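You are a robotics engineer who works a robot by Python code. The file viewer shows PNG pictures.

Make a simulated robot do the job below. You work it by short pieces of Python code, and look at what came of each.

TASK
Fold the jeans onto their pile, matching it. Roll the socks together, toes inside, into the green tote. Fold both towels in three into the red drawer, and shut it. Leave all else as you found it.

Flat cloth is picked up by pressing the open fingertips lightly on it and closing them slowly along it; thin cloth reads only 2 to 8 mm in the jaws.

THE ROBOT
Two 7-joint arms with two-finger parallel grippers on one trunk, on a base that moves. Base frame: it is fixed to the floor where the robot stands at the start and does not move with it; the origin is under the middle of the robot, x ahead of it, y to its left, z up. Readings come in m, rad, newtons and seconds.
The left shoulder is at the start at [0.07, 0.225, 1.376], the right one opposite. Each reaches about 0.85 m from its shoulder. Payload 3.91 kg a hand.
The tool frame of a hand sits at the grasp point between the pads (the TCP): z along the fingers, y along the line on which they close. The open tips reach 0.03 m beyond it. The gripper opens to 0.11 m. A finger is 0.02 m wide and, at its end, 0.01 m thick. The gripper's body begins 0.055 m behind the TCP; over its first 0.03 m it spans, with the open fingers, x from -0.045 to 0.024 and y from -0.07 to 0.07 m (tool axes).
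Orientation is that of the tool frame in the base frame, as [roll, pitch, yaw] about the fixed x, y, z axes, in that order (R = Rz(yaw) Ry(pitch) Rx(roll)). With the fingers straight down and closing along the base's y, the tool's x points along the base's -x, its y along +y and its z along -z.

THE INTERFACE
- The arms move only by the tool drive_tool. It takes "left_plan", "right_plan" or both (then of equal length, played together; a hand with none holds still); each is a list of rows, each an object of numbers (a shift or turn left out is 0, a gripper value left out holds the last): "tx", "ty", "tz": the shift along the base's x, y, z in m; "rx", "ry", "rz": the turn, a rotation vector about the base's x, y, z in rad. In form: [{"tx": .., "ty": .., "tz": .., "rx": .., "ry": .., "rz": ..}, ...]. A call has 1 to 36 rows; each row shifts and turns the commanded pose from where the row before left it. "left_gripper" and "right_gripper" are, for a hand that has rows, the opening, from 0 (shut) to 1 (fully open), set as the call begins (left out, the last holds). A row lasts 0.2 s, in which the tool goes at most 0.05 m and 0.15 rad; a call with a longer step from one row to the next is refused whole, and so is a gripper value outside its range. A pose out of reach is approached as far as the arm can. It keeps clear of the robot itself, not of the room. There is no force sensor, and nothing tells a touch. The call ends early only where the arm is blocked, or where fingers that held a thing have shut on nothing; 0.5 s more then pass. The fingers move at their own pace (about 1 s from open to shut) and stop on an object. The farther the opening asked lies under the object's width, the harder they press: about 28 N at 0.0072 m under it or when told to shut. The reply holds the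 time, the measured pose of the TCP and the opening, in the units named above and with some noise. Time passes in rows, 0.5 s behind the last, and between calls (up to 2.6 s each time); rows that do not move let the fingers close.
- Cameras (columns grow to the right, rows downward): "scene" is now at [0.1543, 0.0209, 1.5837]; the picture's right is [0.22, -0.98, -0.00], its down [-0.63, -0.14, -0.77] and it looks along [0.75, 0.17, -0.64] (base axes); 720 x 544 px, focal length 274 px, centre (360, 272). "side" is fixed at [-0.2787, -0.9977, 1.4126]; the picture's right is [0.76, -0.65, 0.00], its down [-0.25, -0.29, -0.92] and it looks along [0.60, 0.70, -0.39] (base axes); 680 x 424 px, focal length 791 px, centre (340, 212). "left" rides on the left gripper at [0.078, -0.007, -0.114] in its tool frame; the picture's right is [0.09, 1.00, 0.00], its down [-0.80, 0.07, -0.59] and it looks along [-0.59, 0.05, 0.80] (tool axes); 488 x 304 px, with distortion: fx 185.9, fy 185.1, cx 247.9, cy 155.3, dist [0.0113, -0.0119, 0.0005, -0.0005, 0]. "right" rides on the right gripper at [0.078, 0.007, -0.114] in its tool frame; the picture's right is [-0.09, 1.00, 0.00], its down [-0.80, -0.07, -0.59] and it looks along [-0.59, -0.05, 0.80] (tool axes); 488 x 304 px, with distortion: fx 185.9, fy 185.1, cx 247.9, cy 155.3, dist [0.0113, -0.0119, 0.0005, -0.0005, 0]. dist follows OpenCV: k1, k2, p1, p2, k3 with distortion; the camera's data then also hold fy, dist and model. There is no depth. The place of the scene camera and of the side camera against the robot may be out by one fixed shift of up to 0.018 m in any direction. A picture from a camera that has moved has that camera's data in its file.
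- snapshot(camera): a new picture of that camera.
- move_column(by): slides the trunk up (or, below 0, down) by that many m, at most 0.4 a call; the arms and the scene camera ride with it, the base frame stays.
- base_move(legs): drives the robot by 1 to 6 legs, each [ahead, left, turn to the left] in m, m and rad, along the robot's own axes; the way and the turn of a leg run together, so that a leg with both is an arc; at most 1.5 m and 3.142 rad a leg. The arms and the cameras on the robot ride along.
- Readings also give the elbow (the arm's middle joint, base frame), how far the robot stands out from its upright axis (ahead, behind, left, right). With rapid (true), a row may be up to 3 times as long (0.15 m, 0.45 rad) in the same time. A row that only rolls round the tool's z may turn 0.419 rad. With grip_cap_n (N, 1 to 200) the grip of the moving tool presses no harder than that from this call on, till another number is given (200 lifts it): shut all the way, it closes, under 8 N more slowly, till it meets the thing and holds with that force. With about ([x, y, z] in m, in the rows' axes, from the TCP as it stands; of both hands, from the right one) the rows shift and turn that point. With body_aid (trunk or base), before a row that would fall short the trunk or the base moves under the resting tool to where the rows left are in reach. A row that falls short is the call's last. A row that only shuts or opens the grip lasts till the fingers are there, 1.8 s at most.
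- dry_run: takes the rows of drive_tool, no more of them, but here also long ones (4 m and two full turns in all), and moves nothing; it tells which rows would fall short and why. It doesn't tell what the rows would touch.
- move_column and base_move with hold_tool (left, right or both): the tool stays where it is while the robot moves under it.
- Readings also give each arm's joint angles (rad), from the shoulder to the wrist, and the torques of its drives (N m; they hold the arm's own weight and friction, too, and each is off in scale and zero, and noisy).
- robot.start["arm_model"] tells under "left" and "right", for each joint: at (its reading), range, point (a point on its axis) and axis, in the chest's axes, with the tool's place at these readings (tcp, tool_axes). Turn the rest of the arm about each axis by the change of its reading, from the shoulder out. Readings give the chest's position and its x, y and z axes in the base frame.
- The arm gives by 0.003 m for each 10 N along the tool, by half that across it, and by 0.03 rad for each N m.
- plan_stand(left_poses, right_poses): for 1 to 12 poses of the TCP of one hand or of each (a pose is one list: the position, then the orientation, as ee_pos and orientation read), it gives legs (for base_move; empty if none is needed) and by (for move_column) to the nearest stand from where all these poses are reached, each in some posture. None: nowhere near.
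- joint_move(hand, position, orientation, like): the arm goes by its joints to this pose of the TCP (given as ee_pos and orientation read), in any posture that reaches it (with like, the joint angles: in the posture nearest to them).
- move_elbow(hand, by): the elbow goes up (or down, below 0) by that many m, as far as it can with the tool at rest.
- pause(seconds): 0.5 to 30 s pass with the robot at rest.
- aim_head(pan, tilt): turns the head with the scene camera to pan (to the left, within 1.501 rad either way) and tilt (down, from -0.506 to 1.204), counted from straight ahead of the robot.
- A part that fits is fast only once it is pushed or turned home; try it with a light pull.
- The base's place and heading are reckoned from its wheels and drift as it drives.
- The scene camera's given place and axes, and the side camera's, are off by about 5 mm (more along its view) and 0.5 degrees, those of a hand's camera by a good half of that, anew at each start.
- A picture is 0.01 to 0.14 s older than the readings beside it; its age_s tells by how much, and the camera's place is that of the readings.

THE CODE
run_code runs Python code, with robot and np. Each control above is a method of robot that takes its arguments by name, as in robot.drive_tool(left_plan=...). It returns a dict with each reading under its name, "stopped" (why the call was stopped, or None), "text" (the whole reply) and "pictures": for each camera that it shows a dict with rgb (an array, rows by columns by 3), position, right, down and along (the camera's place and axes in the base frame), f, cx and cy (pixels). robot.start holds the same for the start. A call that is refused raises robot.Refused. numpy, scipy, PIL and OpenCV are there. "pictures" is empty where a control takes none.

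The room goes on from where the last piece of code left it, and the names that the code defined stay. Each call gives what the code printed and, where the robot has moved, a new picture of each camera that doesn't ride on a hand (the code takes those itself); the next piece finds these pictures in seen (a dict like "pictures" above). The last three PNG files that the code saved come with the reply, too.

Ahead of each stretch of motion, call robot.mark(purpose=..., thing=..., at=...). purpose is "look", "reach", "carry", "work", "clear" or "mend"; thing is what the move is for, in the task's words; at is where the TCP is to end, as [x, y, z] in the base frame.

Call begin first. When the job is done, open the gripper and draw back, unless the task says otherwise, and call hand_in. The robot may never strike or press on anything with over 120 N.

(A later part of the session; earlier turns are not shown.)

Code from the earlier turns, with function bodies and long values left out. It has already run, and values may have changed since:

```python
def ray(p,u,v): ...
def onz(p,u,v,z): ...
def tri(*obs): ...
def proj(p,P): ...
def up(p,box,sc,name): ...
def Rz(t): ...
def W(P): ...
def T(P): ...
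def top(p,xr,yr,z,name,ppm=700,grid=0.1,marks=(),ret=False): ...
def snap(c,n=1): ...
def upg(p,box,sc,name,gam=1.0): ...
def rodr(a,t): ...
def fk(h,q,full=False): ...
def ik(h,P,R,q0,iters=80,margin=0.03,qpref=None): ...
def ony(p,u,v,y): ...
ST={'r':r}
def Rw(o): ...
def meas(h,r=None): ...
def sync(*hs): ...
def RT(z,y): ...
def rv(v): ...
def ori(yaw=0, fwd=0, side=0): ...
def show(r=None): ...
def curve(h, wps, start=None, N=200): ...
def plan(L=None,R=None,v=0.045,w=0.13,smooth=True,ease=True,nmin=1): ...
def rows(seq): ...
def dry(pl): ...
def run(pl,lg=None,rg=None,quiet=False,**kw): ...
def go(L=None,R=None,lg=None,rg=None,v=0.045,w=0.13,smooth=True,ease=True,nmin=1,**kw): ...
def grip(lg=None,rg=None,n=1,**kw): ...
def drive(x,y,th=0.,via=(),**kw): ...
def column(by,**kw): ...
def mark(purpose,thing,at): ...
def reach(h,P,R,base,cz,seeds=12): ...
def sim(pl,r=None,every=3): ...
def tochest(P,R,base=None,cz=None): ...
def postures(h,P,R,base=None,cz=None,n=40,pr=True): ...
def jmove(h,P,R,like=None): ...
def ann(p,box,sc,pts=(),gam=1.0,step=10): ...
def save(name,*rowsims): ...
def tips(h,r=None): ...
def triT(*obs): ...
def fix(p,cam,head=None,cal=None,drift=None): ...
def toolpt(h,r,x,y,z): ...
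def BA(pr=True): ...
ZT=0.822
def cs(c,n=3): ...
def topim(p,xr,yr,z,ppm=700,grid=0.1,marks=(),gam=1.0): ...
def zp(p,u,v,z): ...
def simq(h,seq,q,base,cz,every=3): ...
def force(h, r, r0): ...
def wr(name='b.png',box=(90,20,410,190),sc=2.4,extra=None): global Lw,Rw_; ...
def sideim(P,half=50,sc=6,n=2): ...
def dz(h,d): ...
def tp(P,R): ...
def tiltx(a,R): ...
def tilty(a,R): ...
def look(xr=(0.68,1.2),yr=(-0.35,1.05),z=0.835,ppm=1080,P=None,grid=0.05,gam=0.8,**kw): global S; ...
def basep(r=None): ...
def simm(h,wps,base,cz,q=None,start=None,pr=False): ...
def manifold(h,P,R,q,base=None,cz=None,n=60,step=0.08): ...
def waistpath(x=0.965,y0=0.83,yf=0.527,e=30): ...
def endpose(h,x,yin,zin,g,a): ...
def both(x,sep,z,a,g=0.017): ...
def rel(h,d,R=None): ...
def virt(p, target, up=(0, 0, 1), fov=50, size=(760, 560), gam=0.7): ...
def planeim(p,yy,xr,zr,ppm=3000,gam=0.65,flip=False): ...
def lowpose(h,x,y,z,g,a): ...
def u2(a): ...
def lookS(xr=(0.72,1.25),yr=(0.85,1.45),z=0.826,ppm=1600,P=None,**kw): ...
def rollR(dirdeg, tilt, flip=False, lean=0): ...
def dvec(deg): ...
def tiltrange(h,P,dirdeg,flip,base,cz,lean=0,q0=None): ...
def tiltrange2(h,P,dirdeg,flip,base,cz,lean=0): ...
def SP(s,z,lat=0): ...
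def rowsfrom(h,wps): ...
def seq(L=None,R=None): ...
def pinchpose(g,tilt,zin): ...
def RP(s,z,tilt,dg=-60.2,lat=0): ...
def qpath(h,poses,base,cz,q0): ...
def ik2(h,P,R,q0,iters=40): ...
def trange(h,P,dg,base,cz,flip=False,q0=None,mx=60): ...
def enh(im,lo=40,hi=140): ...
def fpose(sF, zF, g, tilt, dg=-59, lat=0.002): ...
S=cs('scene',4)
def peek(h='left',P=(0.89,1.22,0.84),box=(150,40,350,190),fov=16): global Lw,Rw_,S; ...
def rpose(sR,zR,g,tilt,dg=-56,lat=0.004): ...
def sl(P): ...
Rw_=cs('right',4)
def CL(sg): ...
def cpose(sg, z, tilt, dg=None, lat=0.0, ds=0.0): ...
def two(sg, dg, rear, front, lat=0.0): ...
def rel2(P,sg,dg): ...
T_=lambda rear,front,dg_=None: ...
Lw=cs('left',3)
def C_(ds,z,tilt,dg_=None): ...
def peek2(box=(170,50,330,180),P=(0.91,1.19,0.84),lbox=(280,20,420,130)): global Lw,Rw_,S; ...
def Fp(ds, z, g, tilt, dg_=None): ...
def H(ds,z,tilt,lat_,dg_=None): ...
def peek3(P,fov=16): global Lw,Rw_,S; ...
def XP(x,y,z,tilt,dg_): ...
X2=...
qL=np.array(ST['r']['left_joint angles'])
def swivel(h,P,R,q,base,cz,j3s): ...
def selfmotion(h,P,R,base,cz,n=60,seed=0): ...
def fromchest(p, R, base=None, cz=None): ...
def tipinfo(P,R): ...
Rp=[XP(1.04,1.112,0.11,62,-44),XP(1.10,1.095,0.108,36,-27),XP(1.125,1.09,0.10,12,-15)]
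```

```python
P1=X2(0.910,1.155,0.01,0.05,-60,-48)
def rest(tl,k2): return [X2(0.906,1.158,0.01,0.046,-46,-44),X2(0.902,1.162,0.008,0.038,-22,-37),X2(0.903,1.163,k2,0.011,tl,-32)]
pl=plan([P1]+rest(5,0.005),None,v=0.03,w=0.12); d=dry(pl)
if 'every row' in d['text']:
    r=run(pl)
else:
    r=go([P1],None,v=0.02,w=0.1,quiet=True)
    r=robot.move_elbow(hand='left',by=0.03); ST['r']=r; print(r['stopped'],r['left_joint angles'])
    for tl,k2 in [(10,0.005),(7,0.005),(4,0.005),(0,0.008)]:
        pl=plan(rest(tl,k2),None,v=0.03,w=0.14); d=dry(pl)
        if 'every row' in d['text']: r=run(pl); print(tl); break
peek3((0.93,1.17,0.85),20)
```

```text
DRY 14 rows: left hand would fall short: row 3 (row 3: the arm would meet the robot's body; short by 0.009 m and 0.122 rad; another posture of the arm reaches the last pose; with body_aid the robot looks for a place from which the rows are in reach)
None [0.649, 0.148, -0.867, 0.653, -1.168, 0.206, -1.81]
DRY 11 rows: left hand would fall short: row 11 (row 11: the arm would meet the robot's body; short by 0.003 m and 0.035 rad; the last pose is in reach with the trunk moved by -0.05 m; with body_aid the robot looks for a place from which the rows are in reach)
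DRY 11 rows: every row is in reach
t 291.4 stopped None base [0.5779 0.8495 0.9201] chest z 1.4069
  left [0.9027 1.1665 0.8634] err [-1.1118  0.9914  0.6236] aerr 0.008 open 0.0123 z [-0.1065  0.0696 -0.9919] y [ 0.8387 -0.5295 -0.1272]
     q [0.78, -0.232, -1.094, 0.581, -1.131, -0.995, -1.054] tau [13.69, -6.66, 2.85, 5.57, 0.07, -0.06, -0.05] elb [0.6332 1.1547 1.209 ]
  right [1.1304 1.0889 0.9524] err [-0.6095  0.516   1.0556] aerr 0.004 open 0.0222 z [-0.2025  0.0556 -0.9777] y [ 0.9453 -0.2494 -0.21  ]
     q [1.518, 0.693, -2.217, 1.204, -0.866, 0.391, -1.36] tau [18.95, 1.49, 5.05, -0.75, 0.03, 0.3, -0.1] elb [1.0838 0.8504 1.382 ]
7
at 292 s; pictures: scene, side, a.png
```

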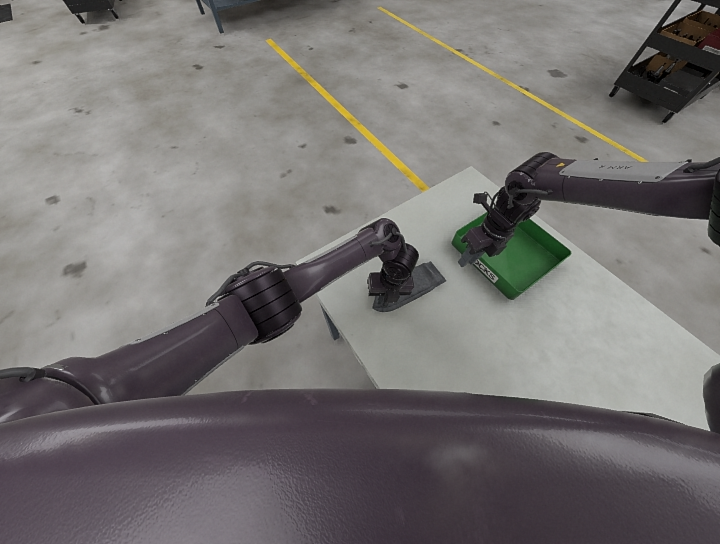

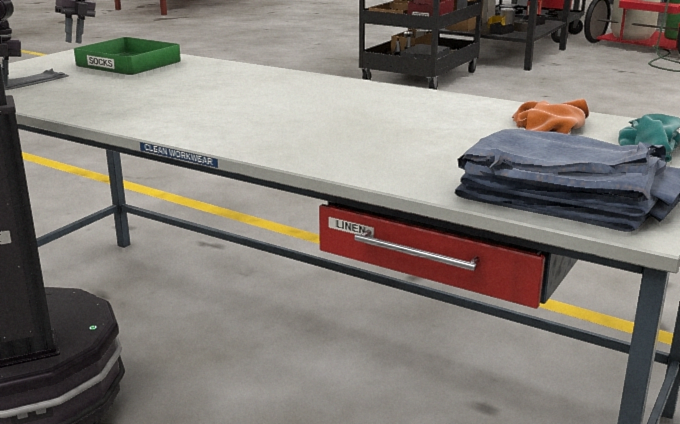

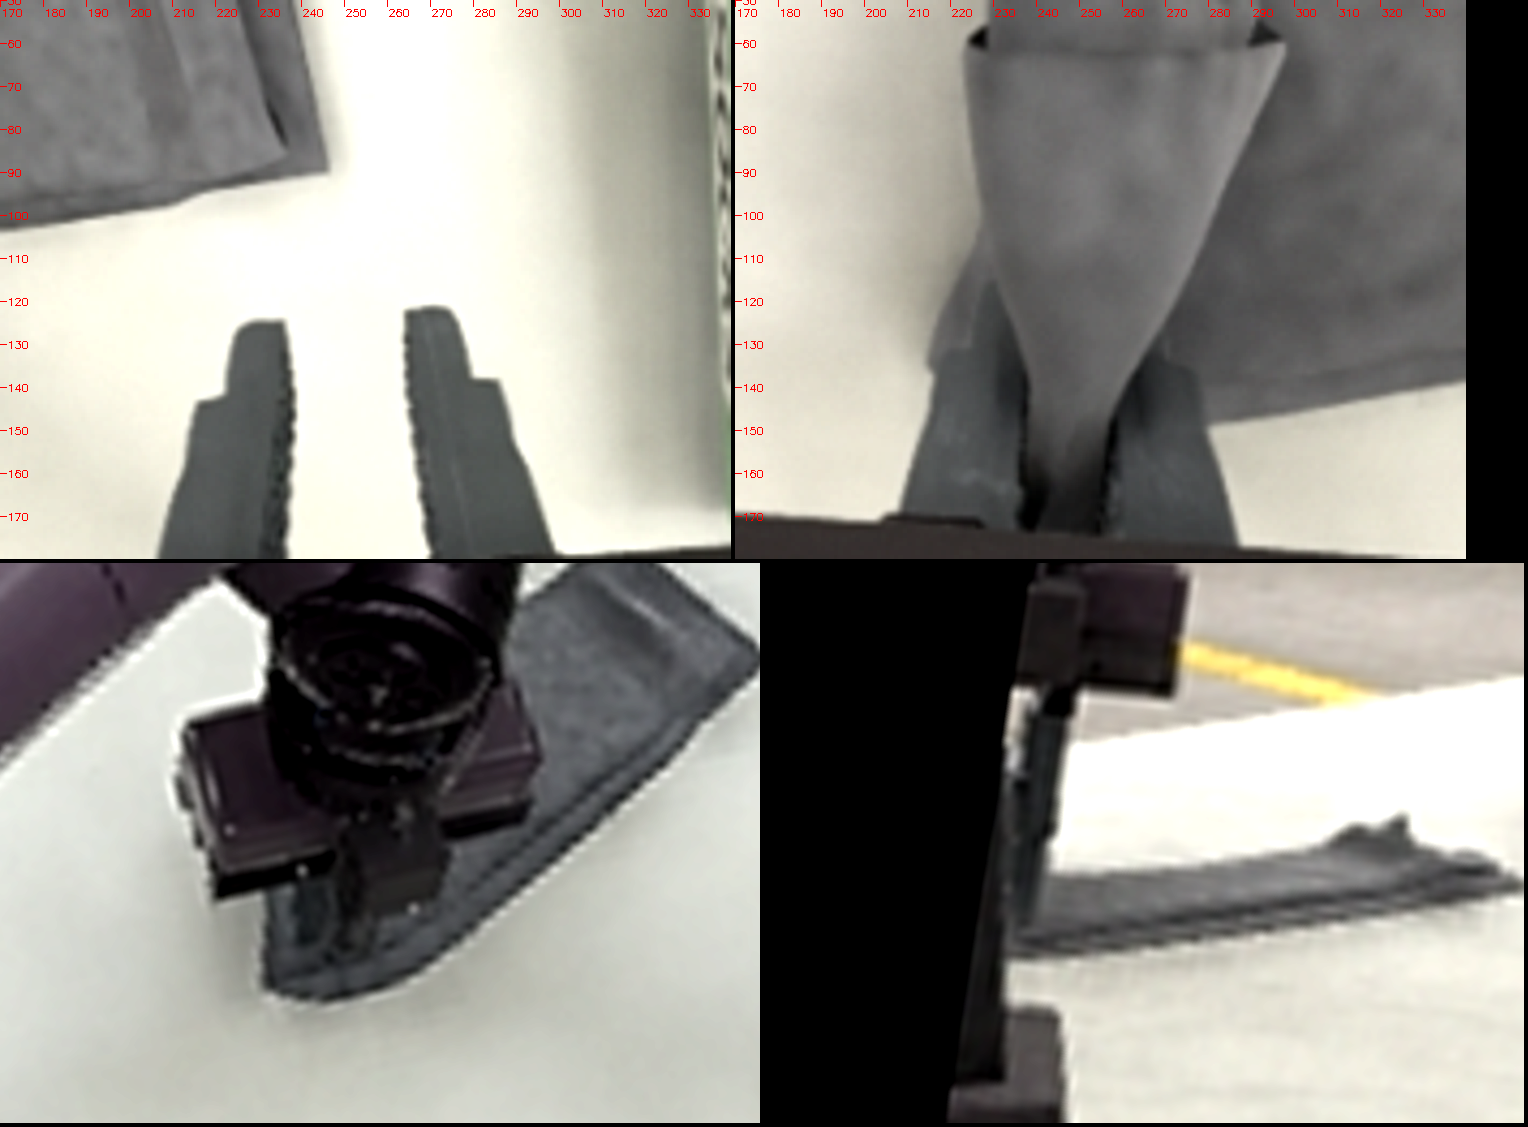

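```python
B0=np.array([0.9005,1.1678,0.0])
def RQ(B,ds,z,g,tilt,dg_,dmove=None):
    R=rollR(dg_,tilt); y=R[:,1]*np.sign(R[:,1]@dvec(dg_))
    return tp(B+ds*dvec(dg_ if dmove is None else dmove)+[0,0,ZT+z]+y*g/2,R)
for extra in (0,3,6,9):
    e=extra
    L=[RQ(B0,-0.007,0.013,0.018,5-e*.3,-32),RQ(B0,-0.006,0.022,0.038,1-e*.6,-31),RQ(B0,-0.002,0.034,0.054,-3-e,-29),RQ(B0,0.012,0.041,0.058,-8-e,-26),RQ(B0,0.030,0.041,0.058,-13-e,-23),RQ(B0,0.047,0.037,0.058,-18-e,-21),RQ(B0,0.060,0.031,0.058,-22-e,-20),RQ(B0,0.060,0.045,0.058,-25-e,-20),RQ(B0,0.045,0.068,0.058,-28-e,-20),RQ(B0,0.015,0.075,0.058,-31-e,-20)]
    pl=seq(L); d=dry(pl)
    if 'every row' in d['text']:
        r=run(pl,lg=0.058); print(extra); break
peek3((0.95,1.16,0.85),20)
```

```text
DRY 10 rows: every row is in reach
t 294.2 stopped None base [0.5778 0.8495 0.92  ] chest z 1.4069
  left [0.923  1.1601 0.9384] err [-0.4801  0.667   0.7489] aerr 0.009 open 0.0579 z [ 0.4775 -0.1727 -0.8615] y [ 0.8088 -0.2967  0.5078]
     q [0.536, 0.22, -0.946, 1.379, -0.922, -0.66, -0.944] tau [12.61, -4.06, 4.74, 7.01, 0.51, 0.45, -0.08] elb [0.4964 1.1997 1.158 ]
  right [1.1314 1.0885 0.9518] err [0.4073 0.0846 0.4556] aerr 0.003 open 0.0222 z [-0.2029  0.0541 -0.9777] y [ 0.9447 -0.2517 -0.21  ]
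     q [1.517, 0.691, -2.217, 1.199, -0.864, 0.394, -1.361] tau [19.39, 1.38, 5.09, -0.58, -0.04, 0.23, -0.07] elb [1.0838 0.8504 1.382 ]
0
at 294 s; pictures: scene, side, a.png
```

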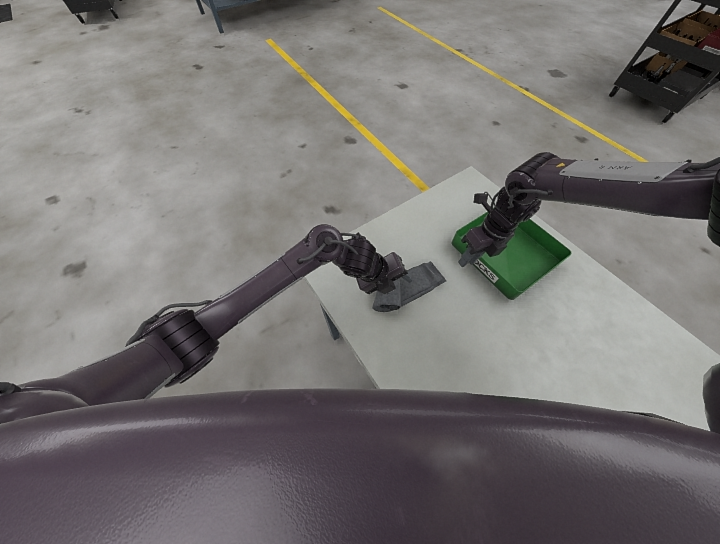

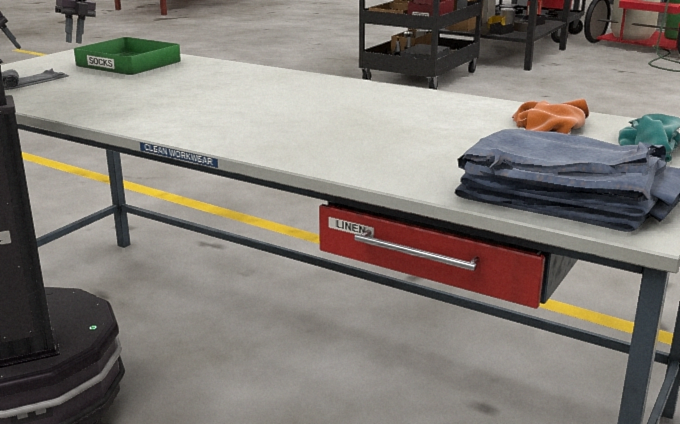

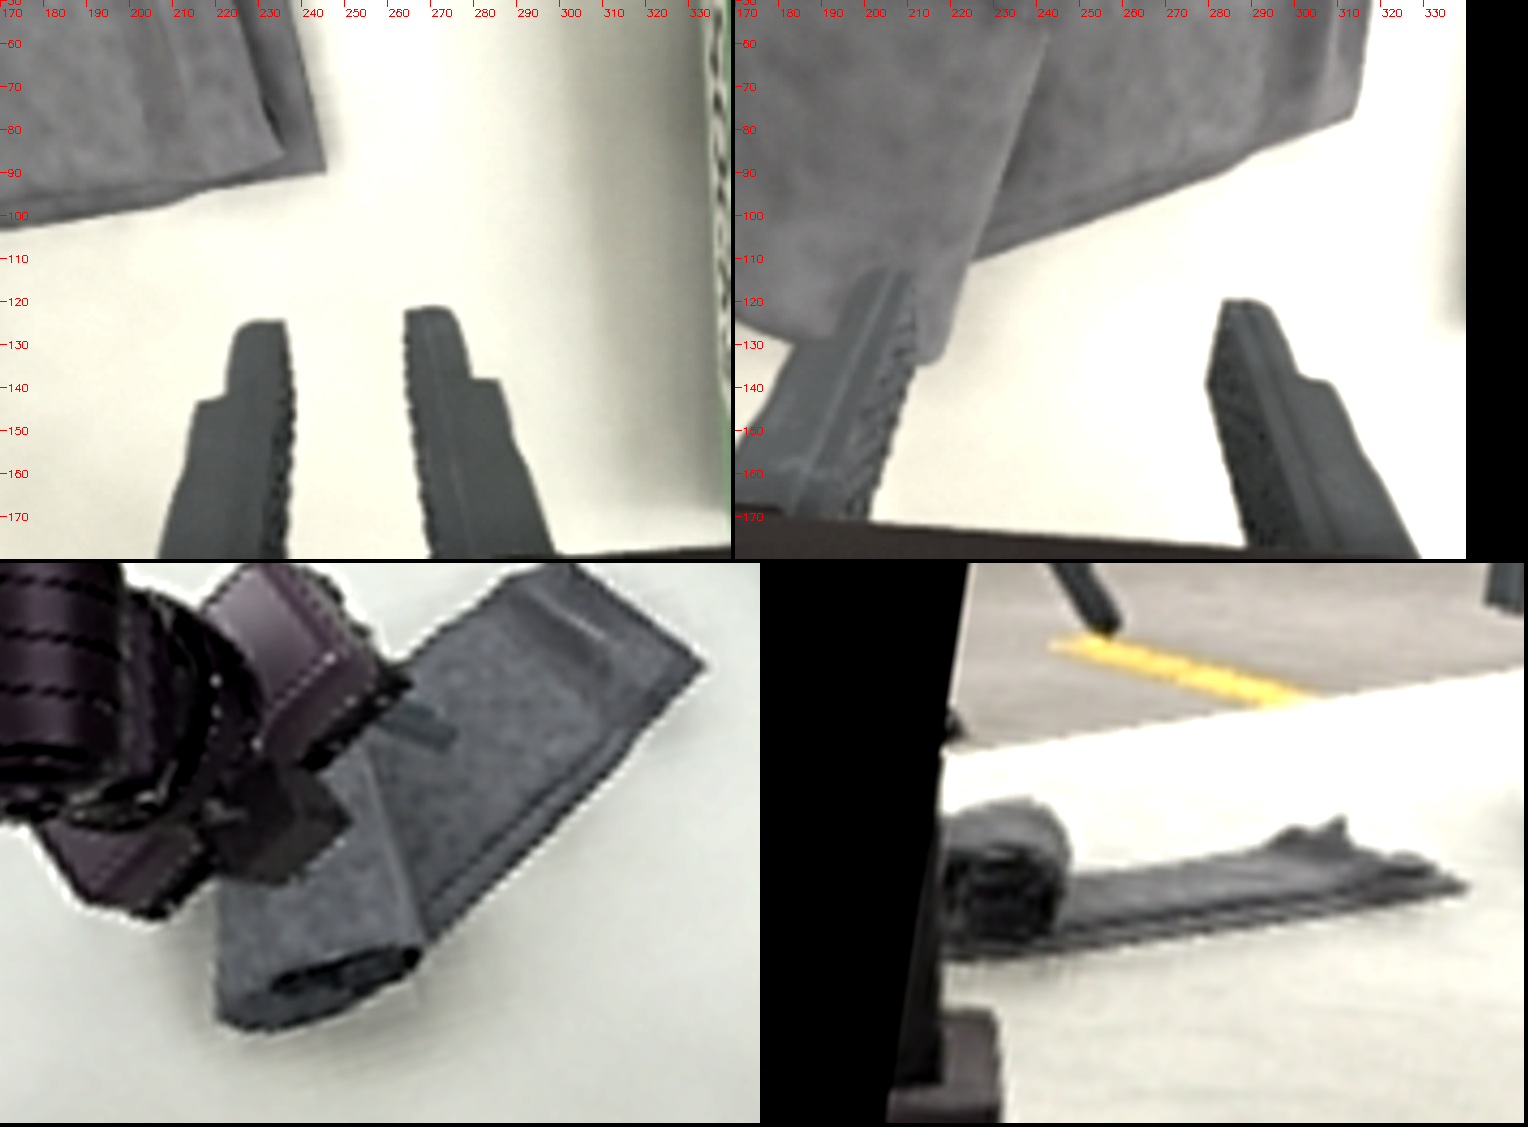

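```python
t1=topim(S,(0.82,1.16),(1.05,1.30),0.835,ppm=2600,grid=0.05)
t2=topim(Lw,(0.82,1.16),(1.05,1.30),0.835,ppm=2600,grid=0.05)
save('a.png',[enh(t1,20,190),enh(t2,20,190)])
save('b.png',[enh(ann(Lw,(110,0,330,160),3.6),15,170),enh(ann(Rw_,(0,0,200,160),3.6),15,170)])
```

```text
at 294 s; pictures: a.png, b.png
```

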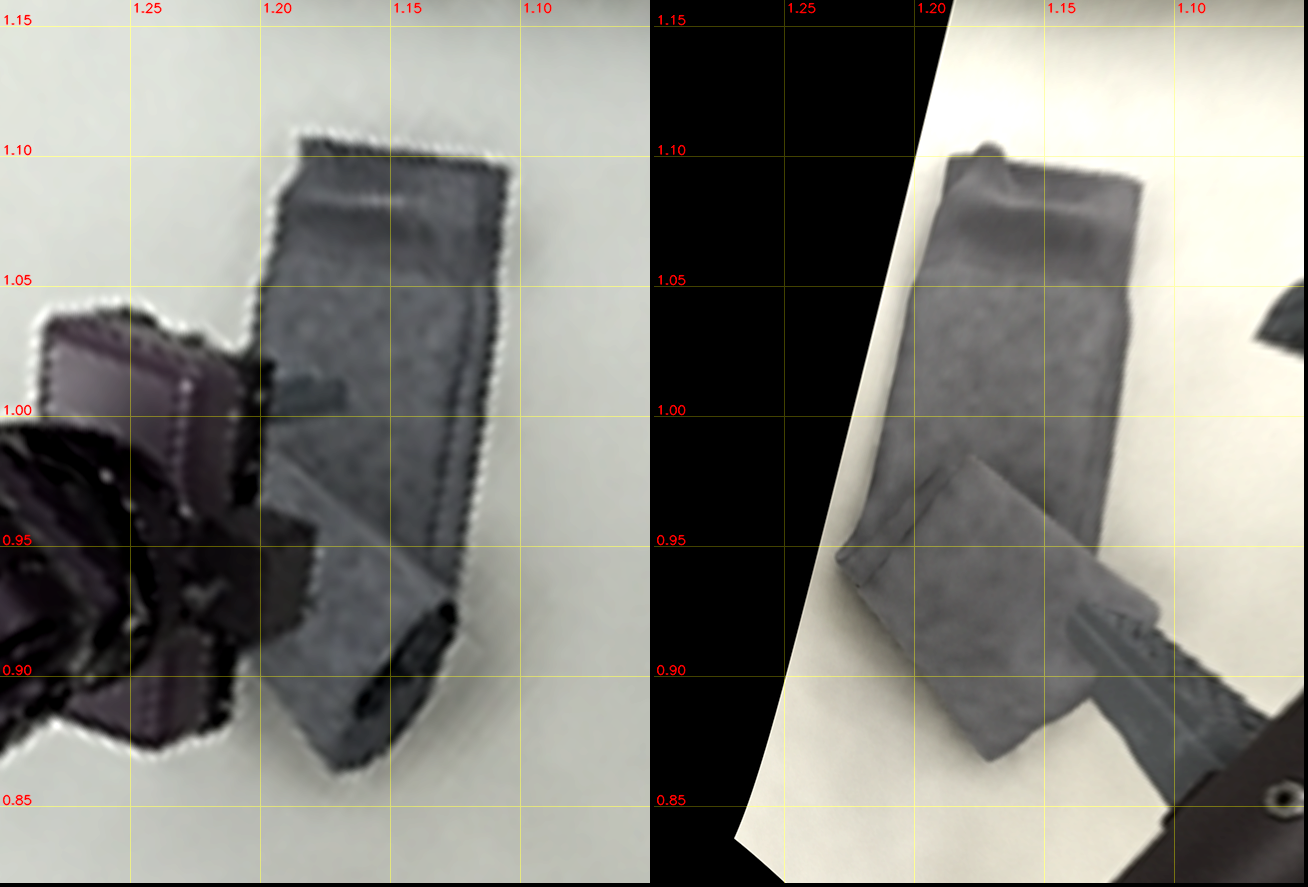

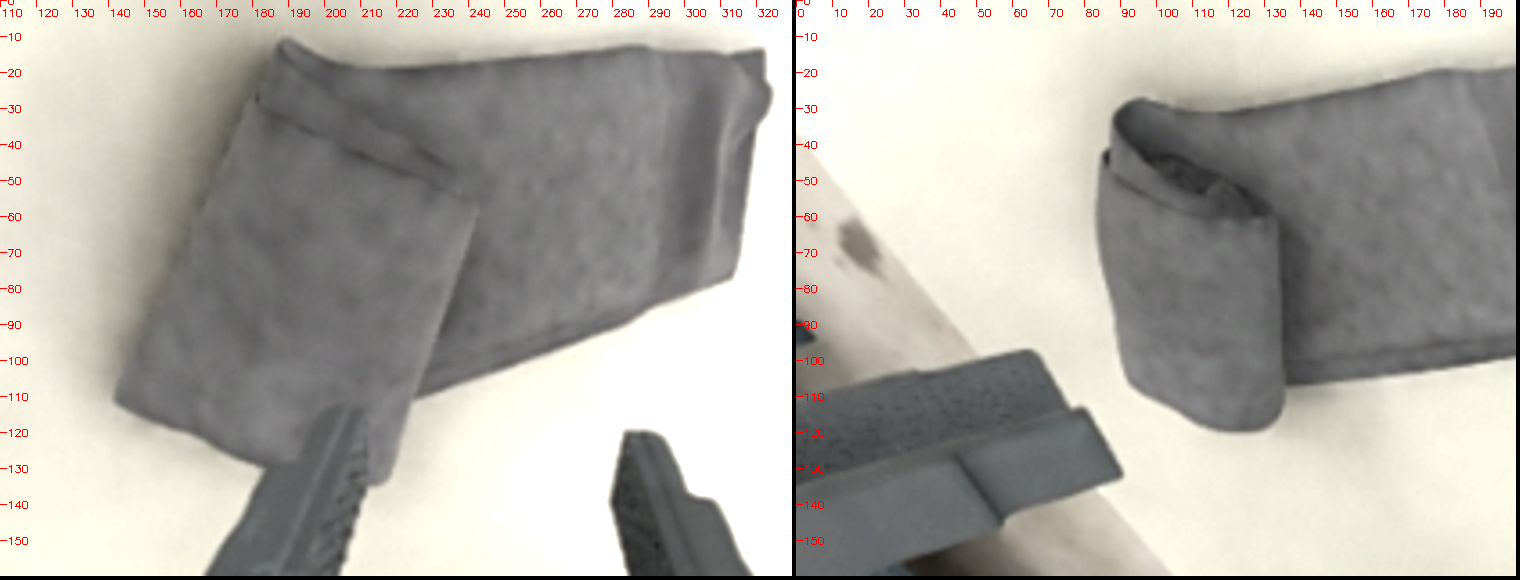

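```python
E0=np.array([0.906,1.200,0.0]); dgA=-48
def TW(E,dg_,rear,front):
    rear=np.array(rear);front=np.array(front); v=front-rear; c=(rear+front)/2
    return tp(E+c[0]*dvec(dg_)+[0,0,ZT+c[1]],rollR(dg_,-np.degrees(np.arctan2(v[1],v[0]))))
mark('reach','socks (roll)',TW(E0,dgA,(-0.012,0),(0.036,0.014))[0])
Lp=[XP(0.88,1.22,0.10,-32,-28),XP(0.82,1.29,0.10,-30,-40),XP(0.79,1.33,0.10,-28,-48),XP(0.785,1.335,0.10,-28,-50)]
Rp=[XP(1.09,1.10,0.10,8,-19),XP(1.01,1.135,0.09,0,-31),XP(0.94,1.172,0.072,-11,-44),TW(E0,dgA,(-0.013,0.040),(0.035,0.054))]
pl=plan(Lp,Rp,v=0.035,w=0.13); d=dry(pl)
if 'every row' in d['text']: r=run(pl,rg=0.05)
peek2(box=(160,40,340,180),P=(0.94,1.17,0.84))
```

```text
DRY 12 rows: every row is in reach
t 297.8 stopped None base [0.575  0.8521 0.92  ] chest z 1.4067
  left [0.775  1.3469 0.9486] err [-0.9881  1.1028  0.1116] aerr 0.006 open 0.0579 z [ 0.2996 -0.3556 -0.8853] y [ 0.5672 -0.6798  0.465 ]
     q [0.867, 0.543, -1.033, 1.077, -1.321, -0.087, -1.499] tau [16.08, 1.48, 6.07, 3.91, 0.11, 0.64, -0.08] elb [0.4527 1.2925 1.243 ]
  right [0.9073 1.1984 0.8988] err [-0.4231  0.3648  1.    ] aerr 0.002 open 0.0504 z [ 0.1881 -0.2084 -0.9598] y [ 0.6432 -0.7124  0.2808]
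     q [1.258, -0.091, -2.075, 0.876, -1.278, -0.051, -0.325] tau [19.97, -0.41, 4.12, 0.65, -0.79, -0.15, -0.03] elb [0.9298 1.0185 1.306 ]
at 298 s; pictures: scene, side, a.png
```

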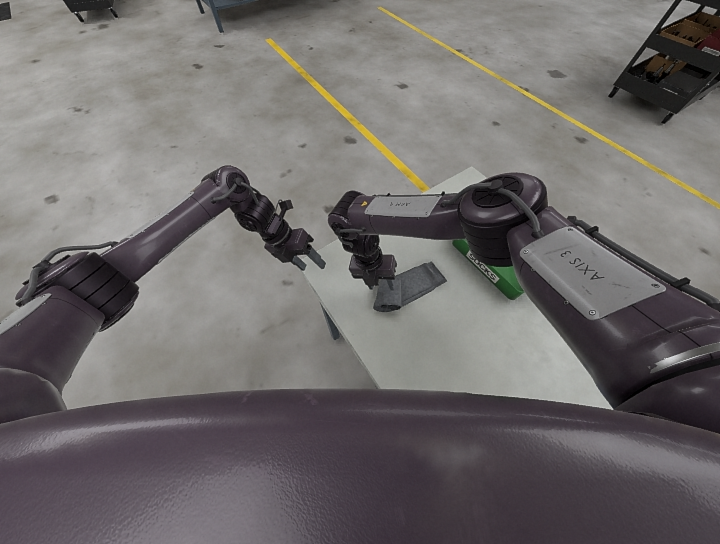

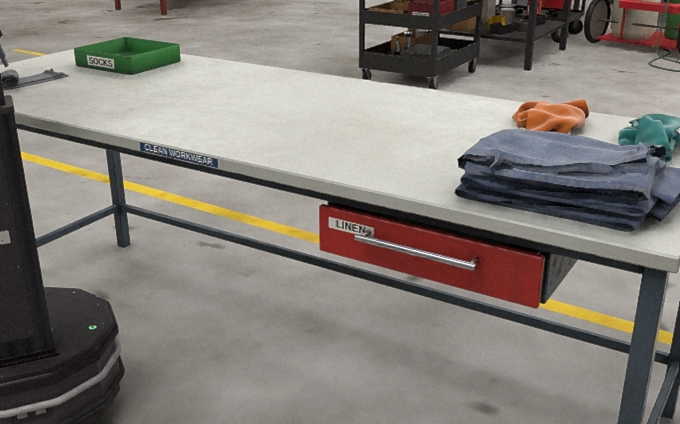

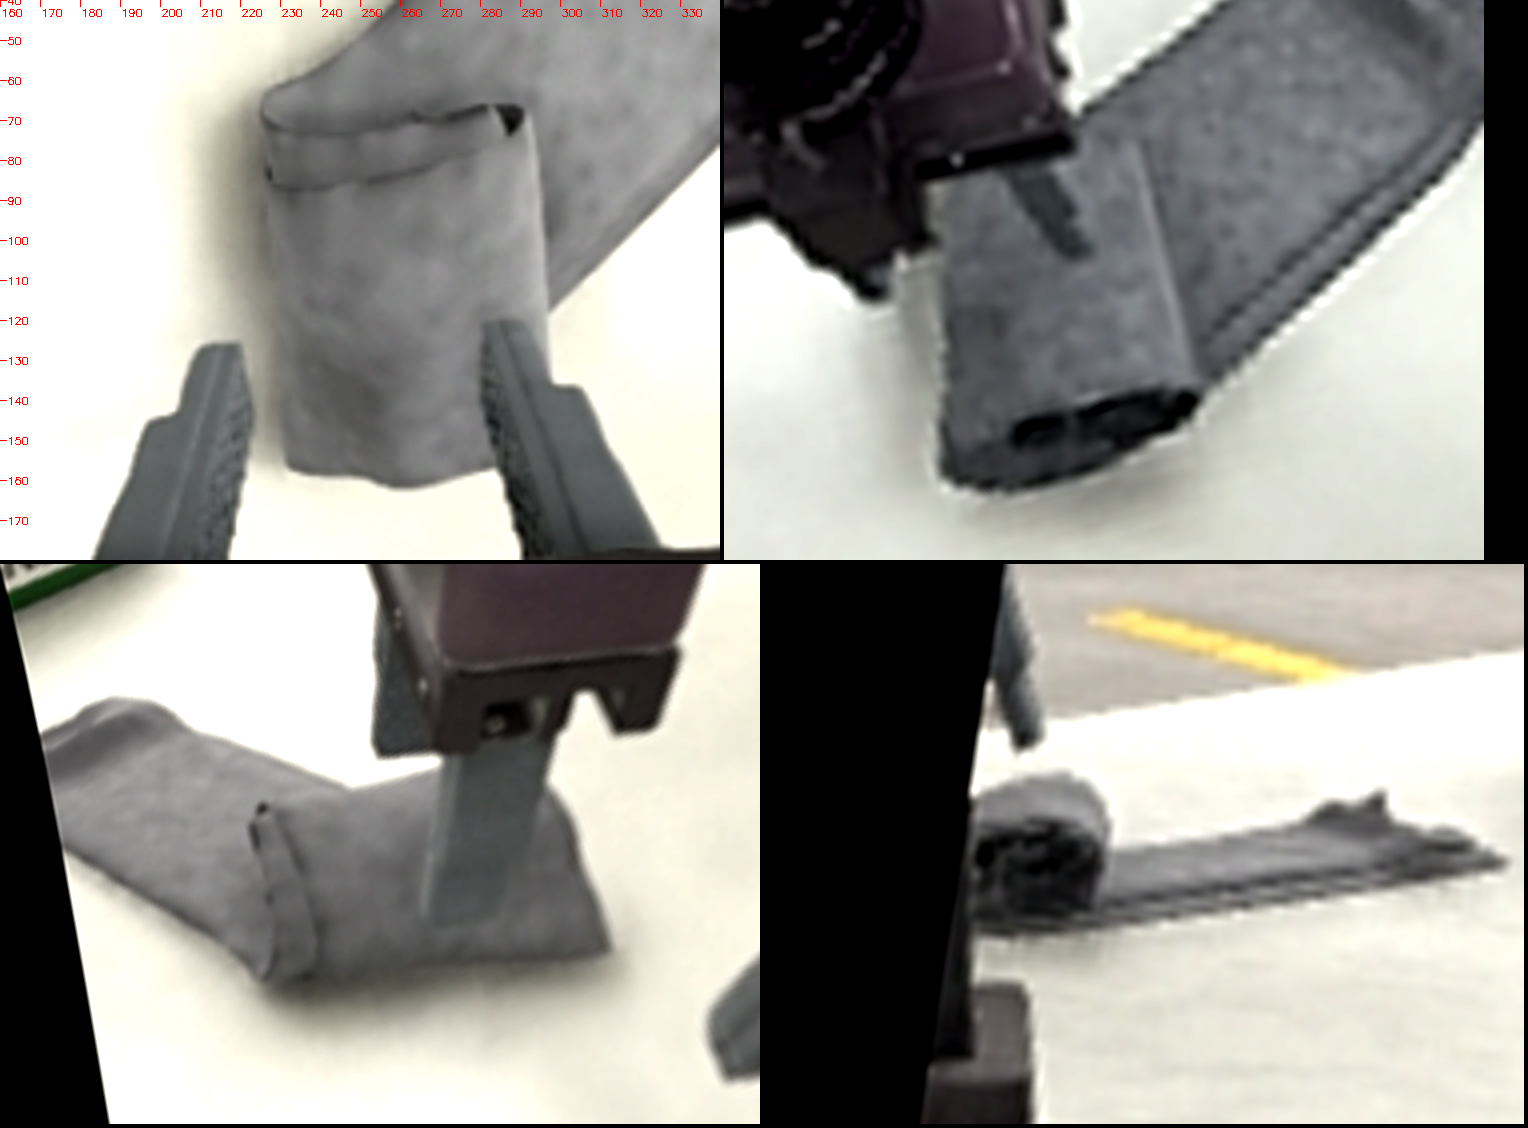

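```python
def relE(P,E,dg_):
    v=np.array(P)-E-[0,0,ZT]; d=dvec(dg_); return np.round([v@d,v@np.cross([0,0,1],d),v[2]],3)
for u,v in [(228,115),(295,110),(255,72),(258,162)]:
    print((u,v),[relE(zp(Rw_,u,v,z),E0,dgA) for z in (0.83,0.84,0.855)])
mark('work','socks (roll)',(1.022,1.14,0.88))
r=go(None,[TW(E0,dgA,(-0.014,0.001),(0.034,0.015))],v=0.014,nmin=4,quiet=True)
R2=[TW(E0,dgA,(-0.012,0.001),(0.034,0.015)),TW(E0,dgA,(-0.004,0.003),(0.034,0.015)),TW(E0,dgA,(0.006,0.007),(0.034,0.015)),TW(E0,dgA,(0.014,0.011),(0.034,0.016)),TW(E0,dgA,(0.018,0.014),(0.034,0.017))]
r=run(seq(None,R2),rg=0.0,grip_cap_n=10)
peek2(box=(160,40,340,180),P=(0.94,1.17,0.84))
```

```text
(228, 115) [array([-0.001,  0.004,  0.008]), array([-0.003,  0.009,  0.018]), array([-0.005,  0.015,  0.033])]
(295, 110) [array([ 0.074, -0.006,  0.008]), array([ 0.069, -0.001,  0.018]), array([0.061, 0.007, 0.033])]
(255, 72) [array([0.03 , 0.041, 0.008]), array([0.027, 0.043, 0.018]), array([0.023, 0.047, 0.033])]
(258, 162) [array([ 0.027, -0.067,  0.008]), array([ 0.024, -0.058,  0.018]), array([ 0.02 , -0.046,  0.033])]
t 300.7 stopped None base [0.5749 0.8519 0.92  ] chest z 1.4067
  left [0.7749 1.3471 0.9487] err [-1.0222  1.3238  0.2116] aerr 0.006 open 0.0579 z [ 0.2996 -0.3556 -0.8853] y [ 0.5672 -0.6798  0.465 ]
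     q [0.867, 0.543, -1.033, 1.075, -1.321, -0.087, -1.501] tau [15.56, 2.37, 5.94, 3.68, 0.19, 0.5, -0.05] elb [0.4537 1.2922 1.243 ]
  right [0.9198 1.1852 0.8682] err [0.0681 0.4071 1.2138] aerr 0.008 open 0.0299 z [ 0.1246 -0.1441 -0.9817] y [ 0.6539 -0.7322  0.1904]
     q [1.218, 0.026, -2.068, 0.951, -1.14, -0.086, -0.358] tau [19.3, -0.86, 4.09, 1.07, -0.46, -0.06, -0.03] elb [0.9573 0.9961 1.294 ]
at 301 s; pictures: scene, side, a.png
```

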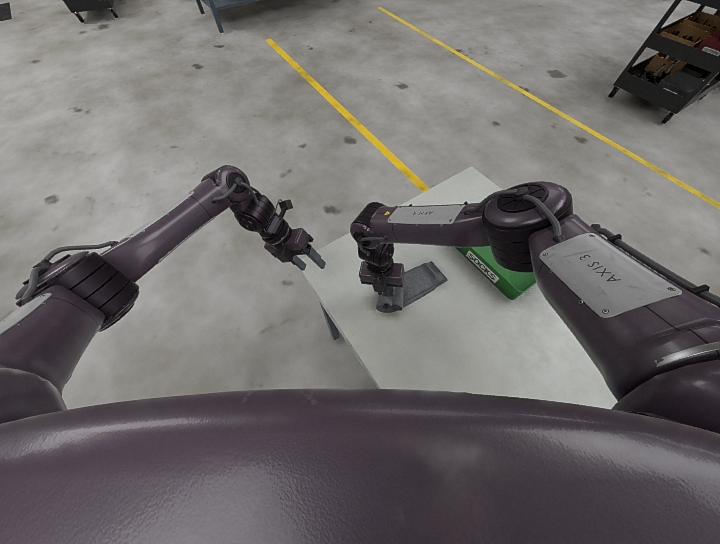

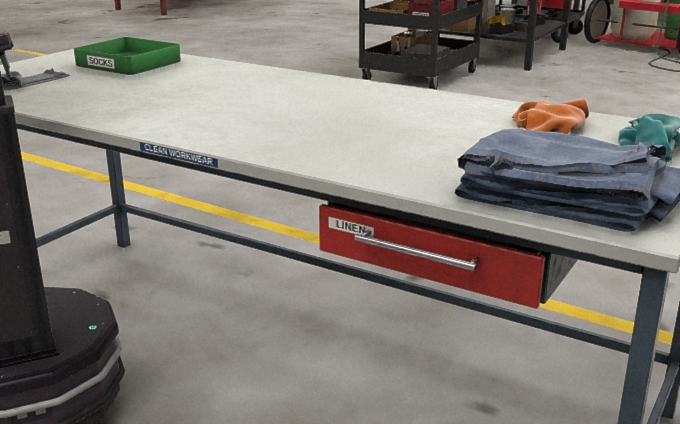

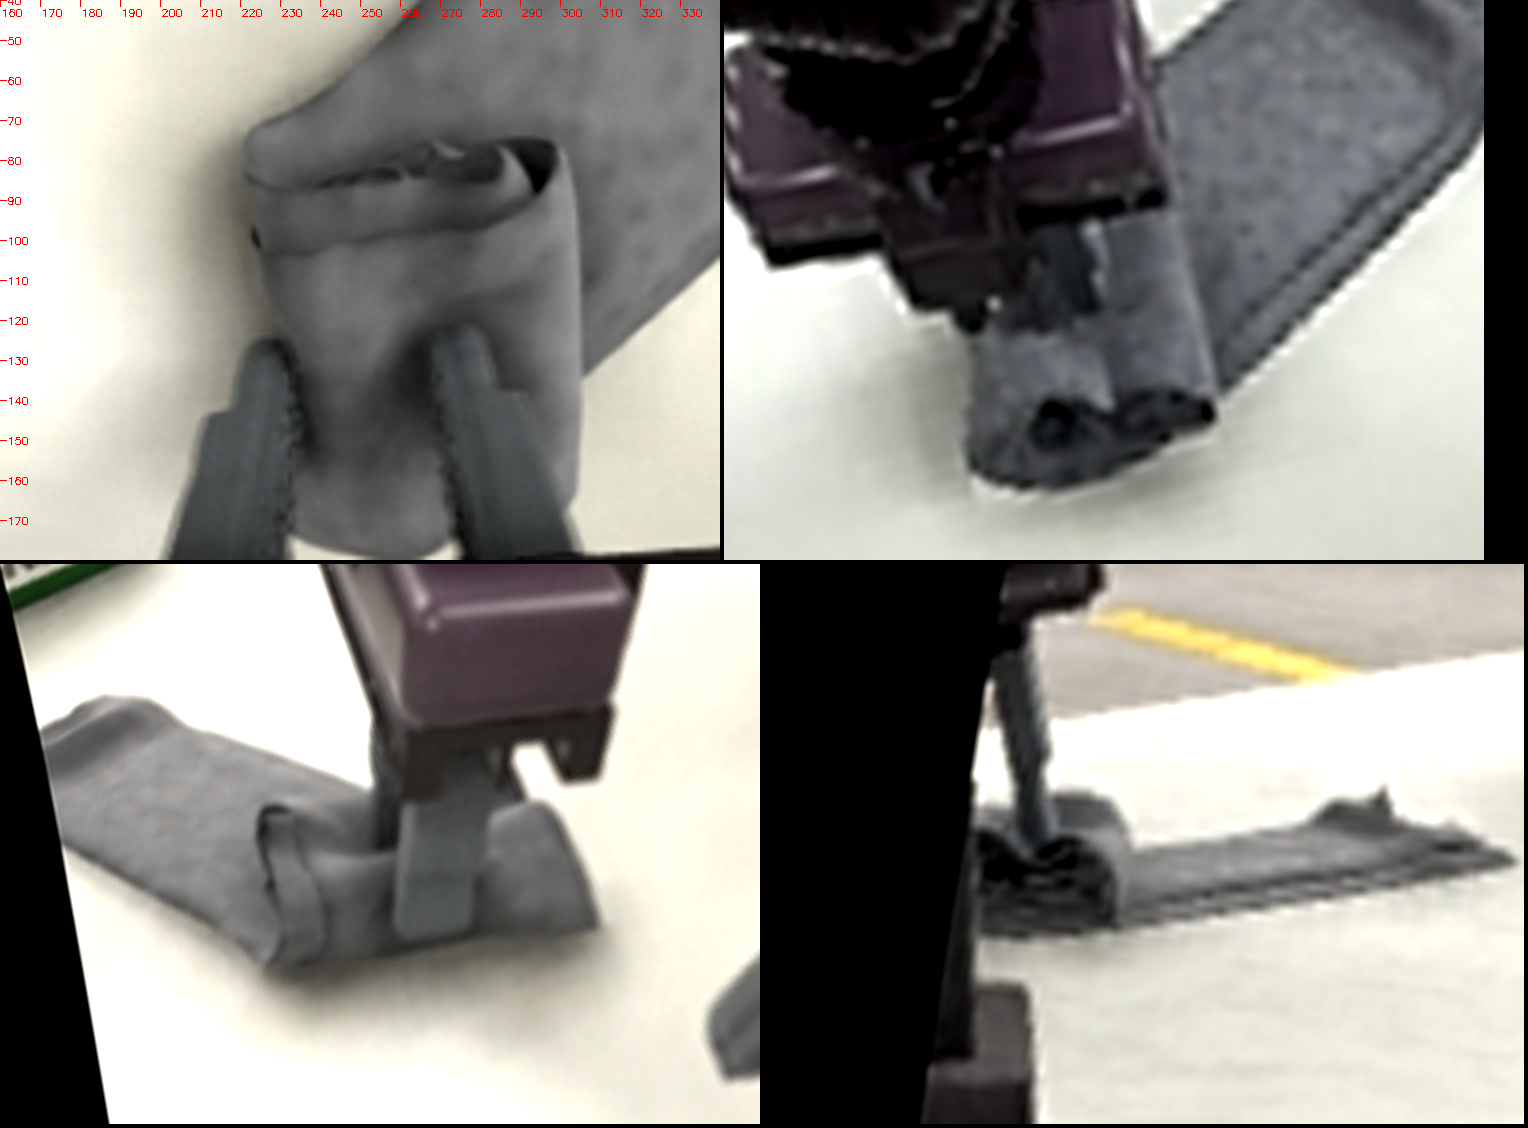

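```python
r=run(seq(None,[TW(E0,dgA,(0.017,0.013),(0.033,0.016))]*2),rg=0.0,grip_cap_n=20)
peek2(box=(160,40,340,180),P=(0.94,1.17,0.84))
```

```text
t 302.1 stopped None base [0.575  0.8517 0.92  ] chest z 1.4067
  left [0.7751 1.347  0.9488] err [-0.8623  1.1675  0.3116] aerr 0.006 open 0.0579 z [ 0.2996 -0.3556 -0.8853] y [ 0.5672 -0.6798  0.465 ]
     q [0.867, 0.543, -1.033, 1.075, -1.321, -0.087, -1.501] tau [15.89, 1.67, 6.2, 3.73, 0.2, 0.54, -0.11] elb [0.4537 1.2922 1.243 ]
  right [0.9182 1.186  0.8675] err [-0.7897  0.4692  1.5138] aerr 0.006 open 0.0066 z [ 0.1227 -0.1417 -0.9823] y [ 0.655  -0.732   0.1875]
     q [1.216, 0.023, -2.068, 0.948, -1.138, -0.084, -0.361] tau [18.75, 0.12, 3.58, 1.01, -0.5, -0.01, -0.09] elb [0.9554 0.9967 1.294 ]
at 303 s; pictures: scene, side, a.png
```

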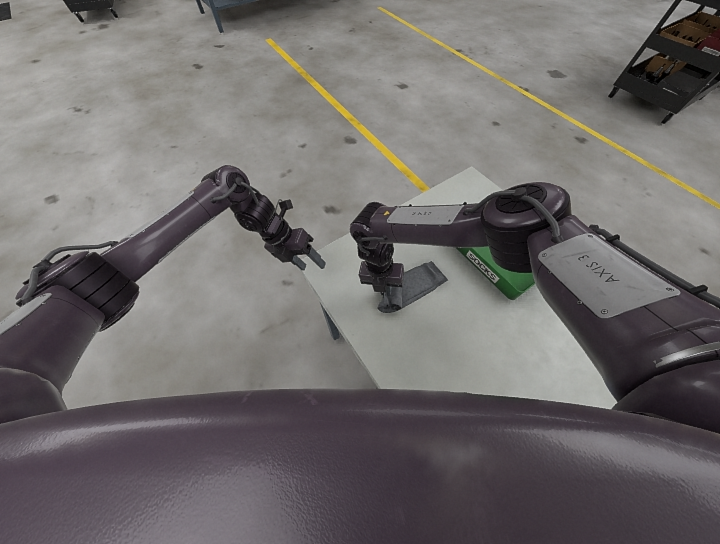

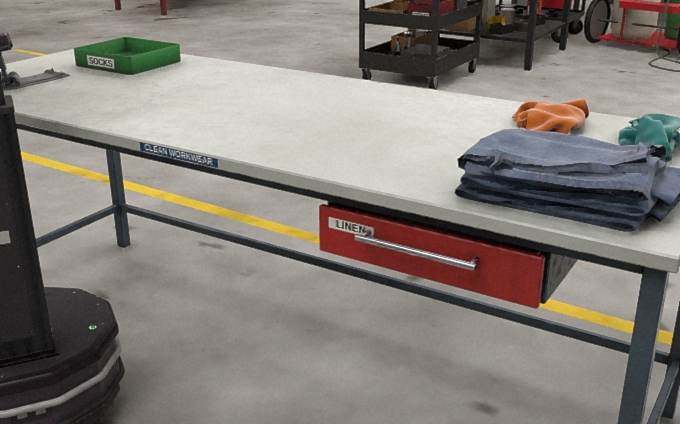

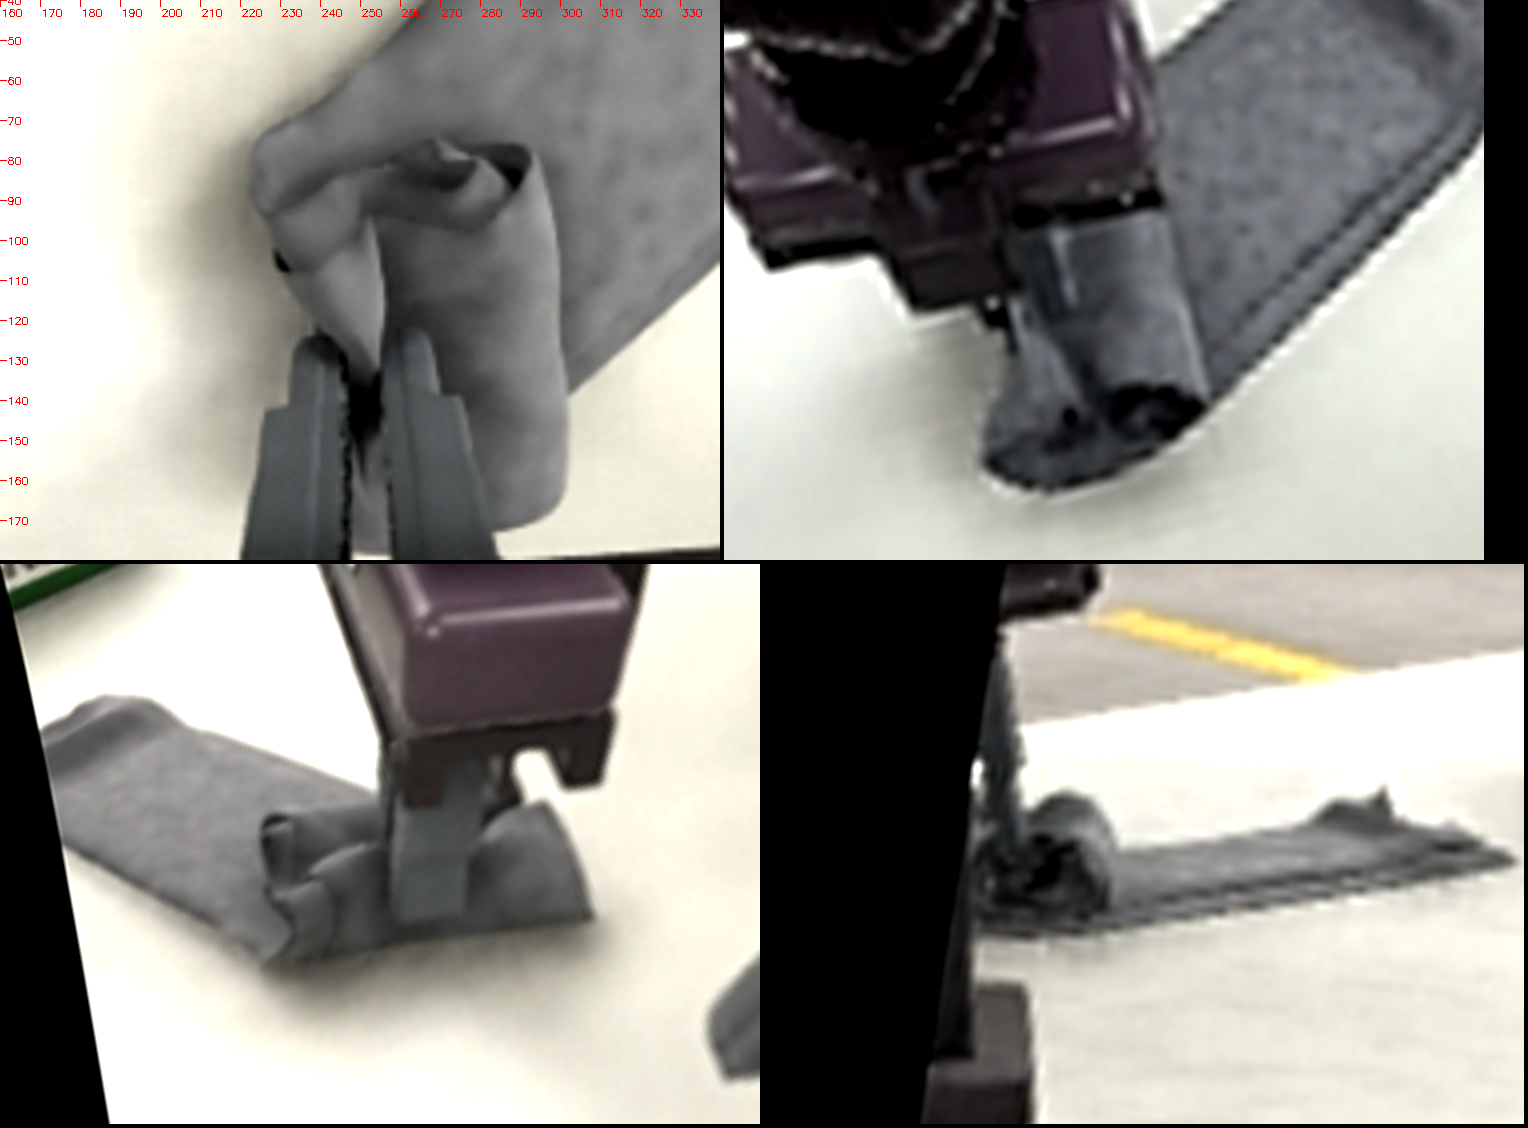

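```python
R3=[XP(0.928,1.178,0.034,2,-42),XP(0.950,1.168,0.053,20,-31),XP(0.985,1.154,0.054,38,-19),XP(1.020,1.143,0.034,46,-10)]
pl=plan(None,R3,v=0.022,w=0.14); d=dry(pl)
if 'every row' in d['text']: r=run(pl,grip_cap_n=14)
peek2(box=(160,40,340,180),P=(1.0,1.155,0.84))
```

```text
DRY 12 rows: every row is in reach
t 306.9 stopped None base [0.5762 0.8514 0.92  ] chest z 1.4071
  left [0.7758 1.3467 0.9488] err [-0.1958  0.9535  0.3116] aerr 0.008 open 0.0579 z [ 0.2985 -0.3542 -0.8863] y [ 0.5678 -0.6805  0.4632]
     q [0.867, 0.543, -1.033, 1.075, -1.319, -0.087, -1.501] tau [15.36, 2.0, 6.25, 4.02, 0.17, 0.55, -0.07] elb [0.4537 1.2922 1.243 ]
  right [1.0408 1.1392 0.878 ] err [-0.4523 -0.0534  1.1602] aerr 0.006 open 0.0062 z [-0.7071  0.1232 -0.6963] y [ 0.6847 -0.1264 -0.7178]
     q [1.115, 0.295, -2.318, 0.464, -0.482, 1.248, -1.307] tau [20.43, 3.08, 1.7, -2.14, 0.05, 0.78, -0.13] elb [1.0089 0.928  1.267 ]
at 307 s; pictures: scene, side, a.png
```

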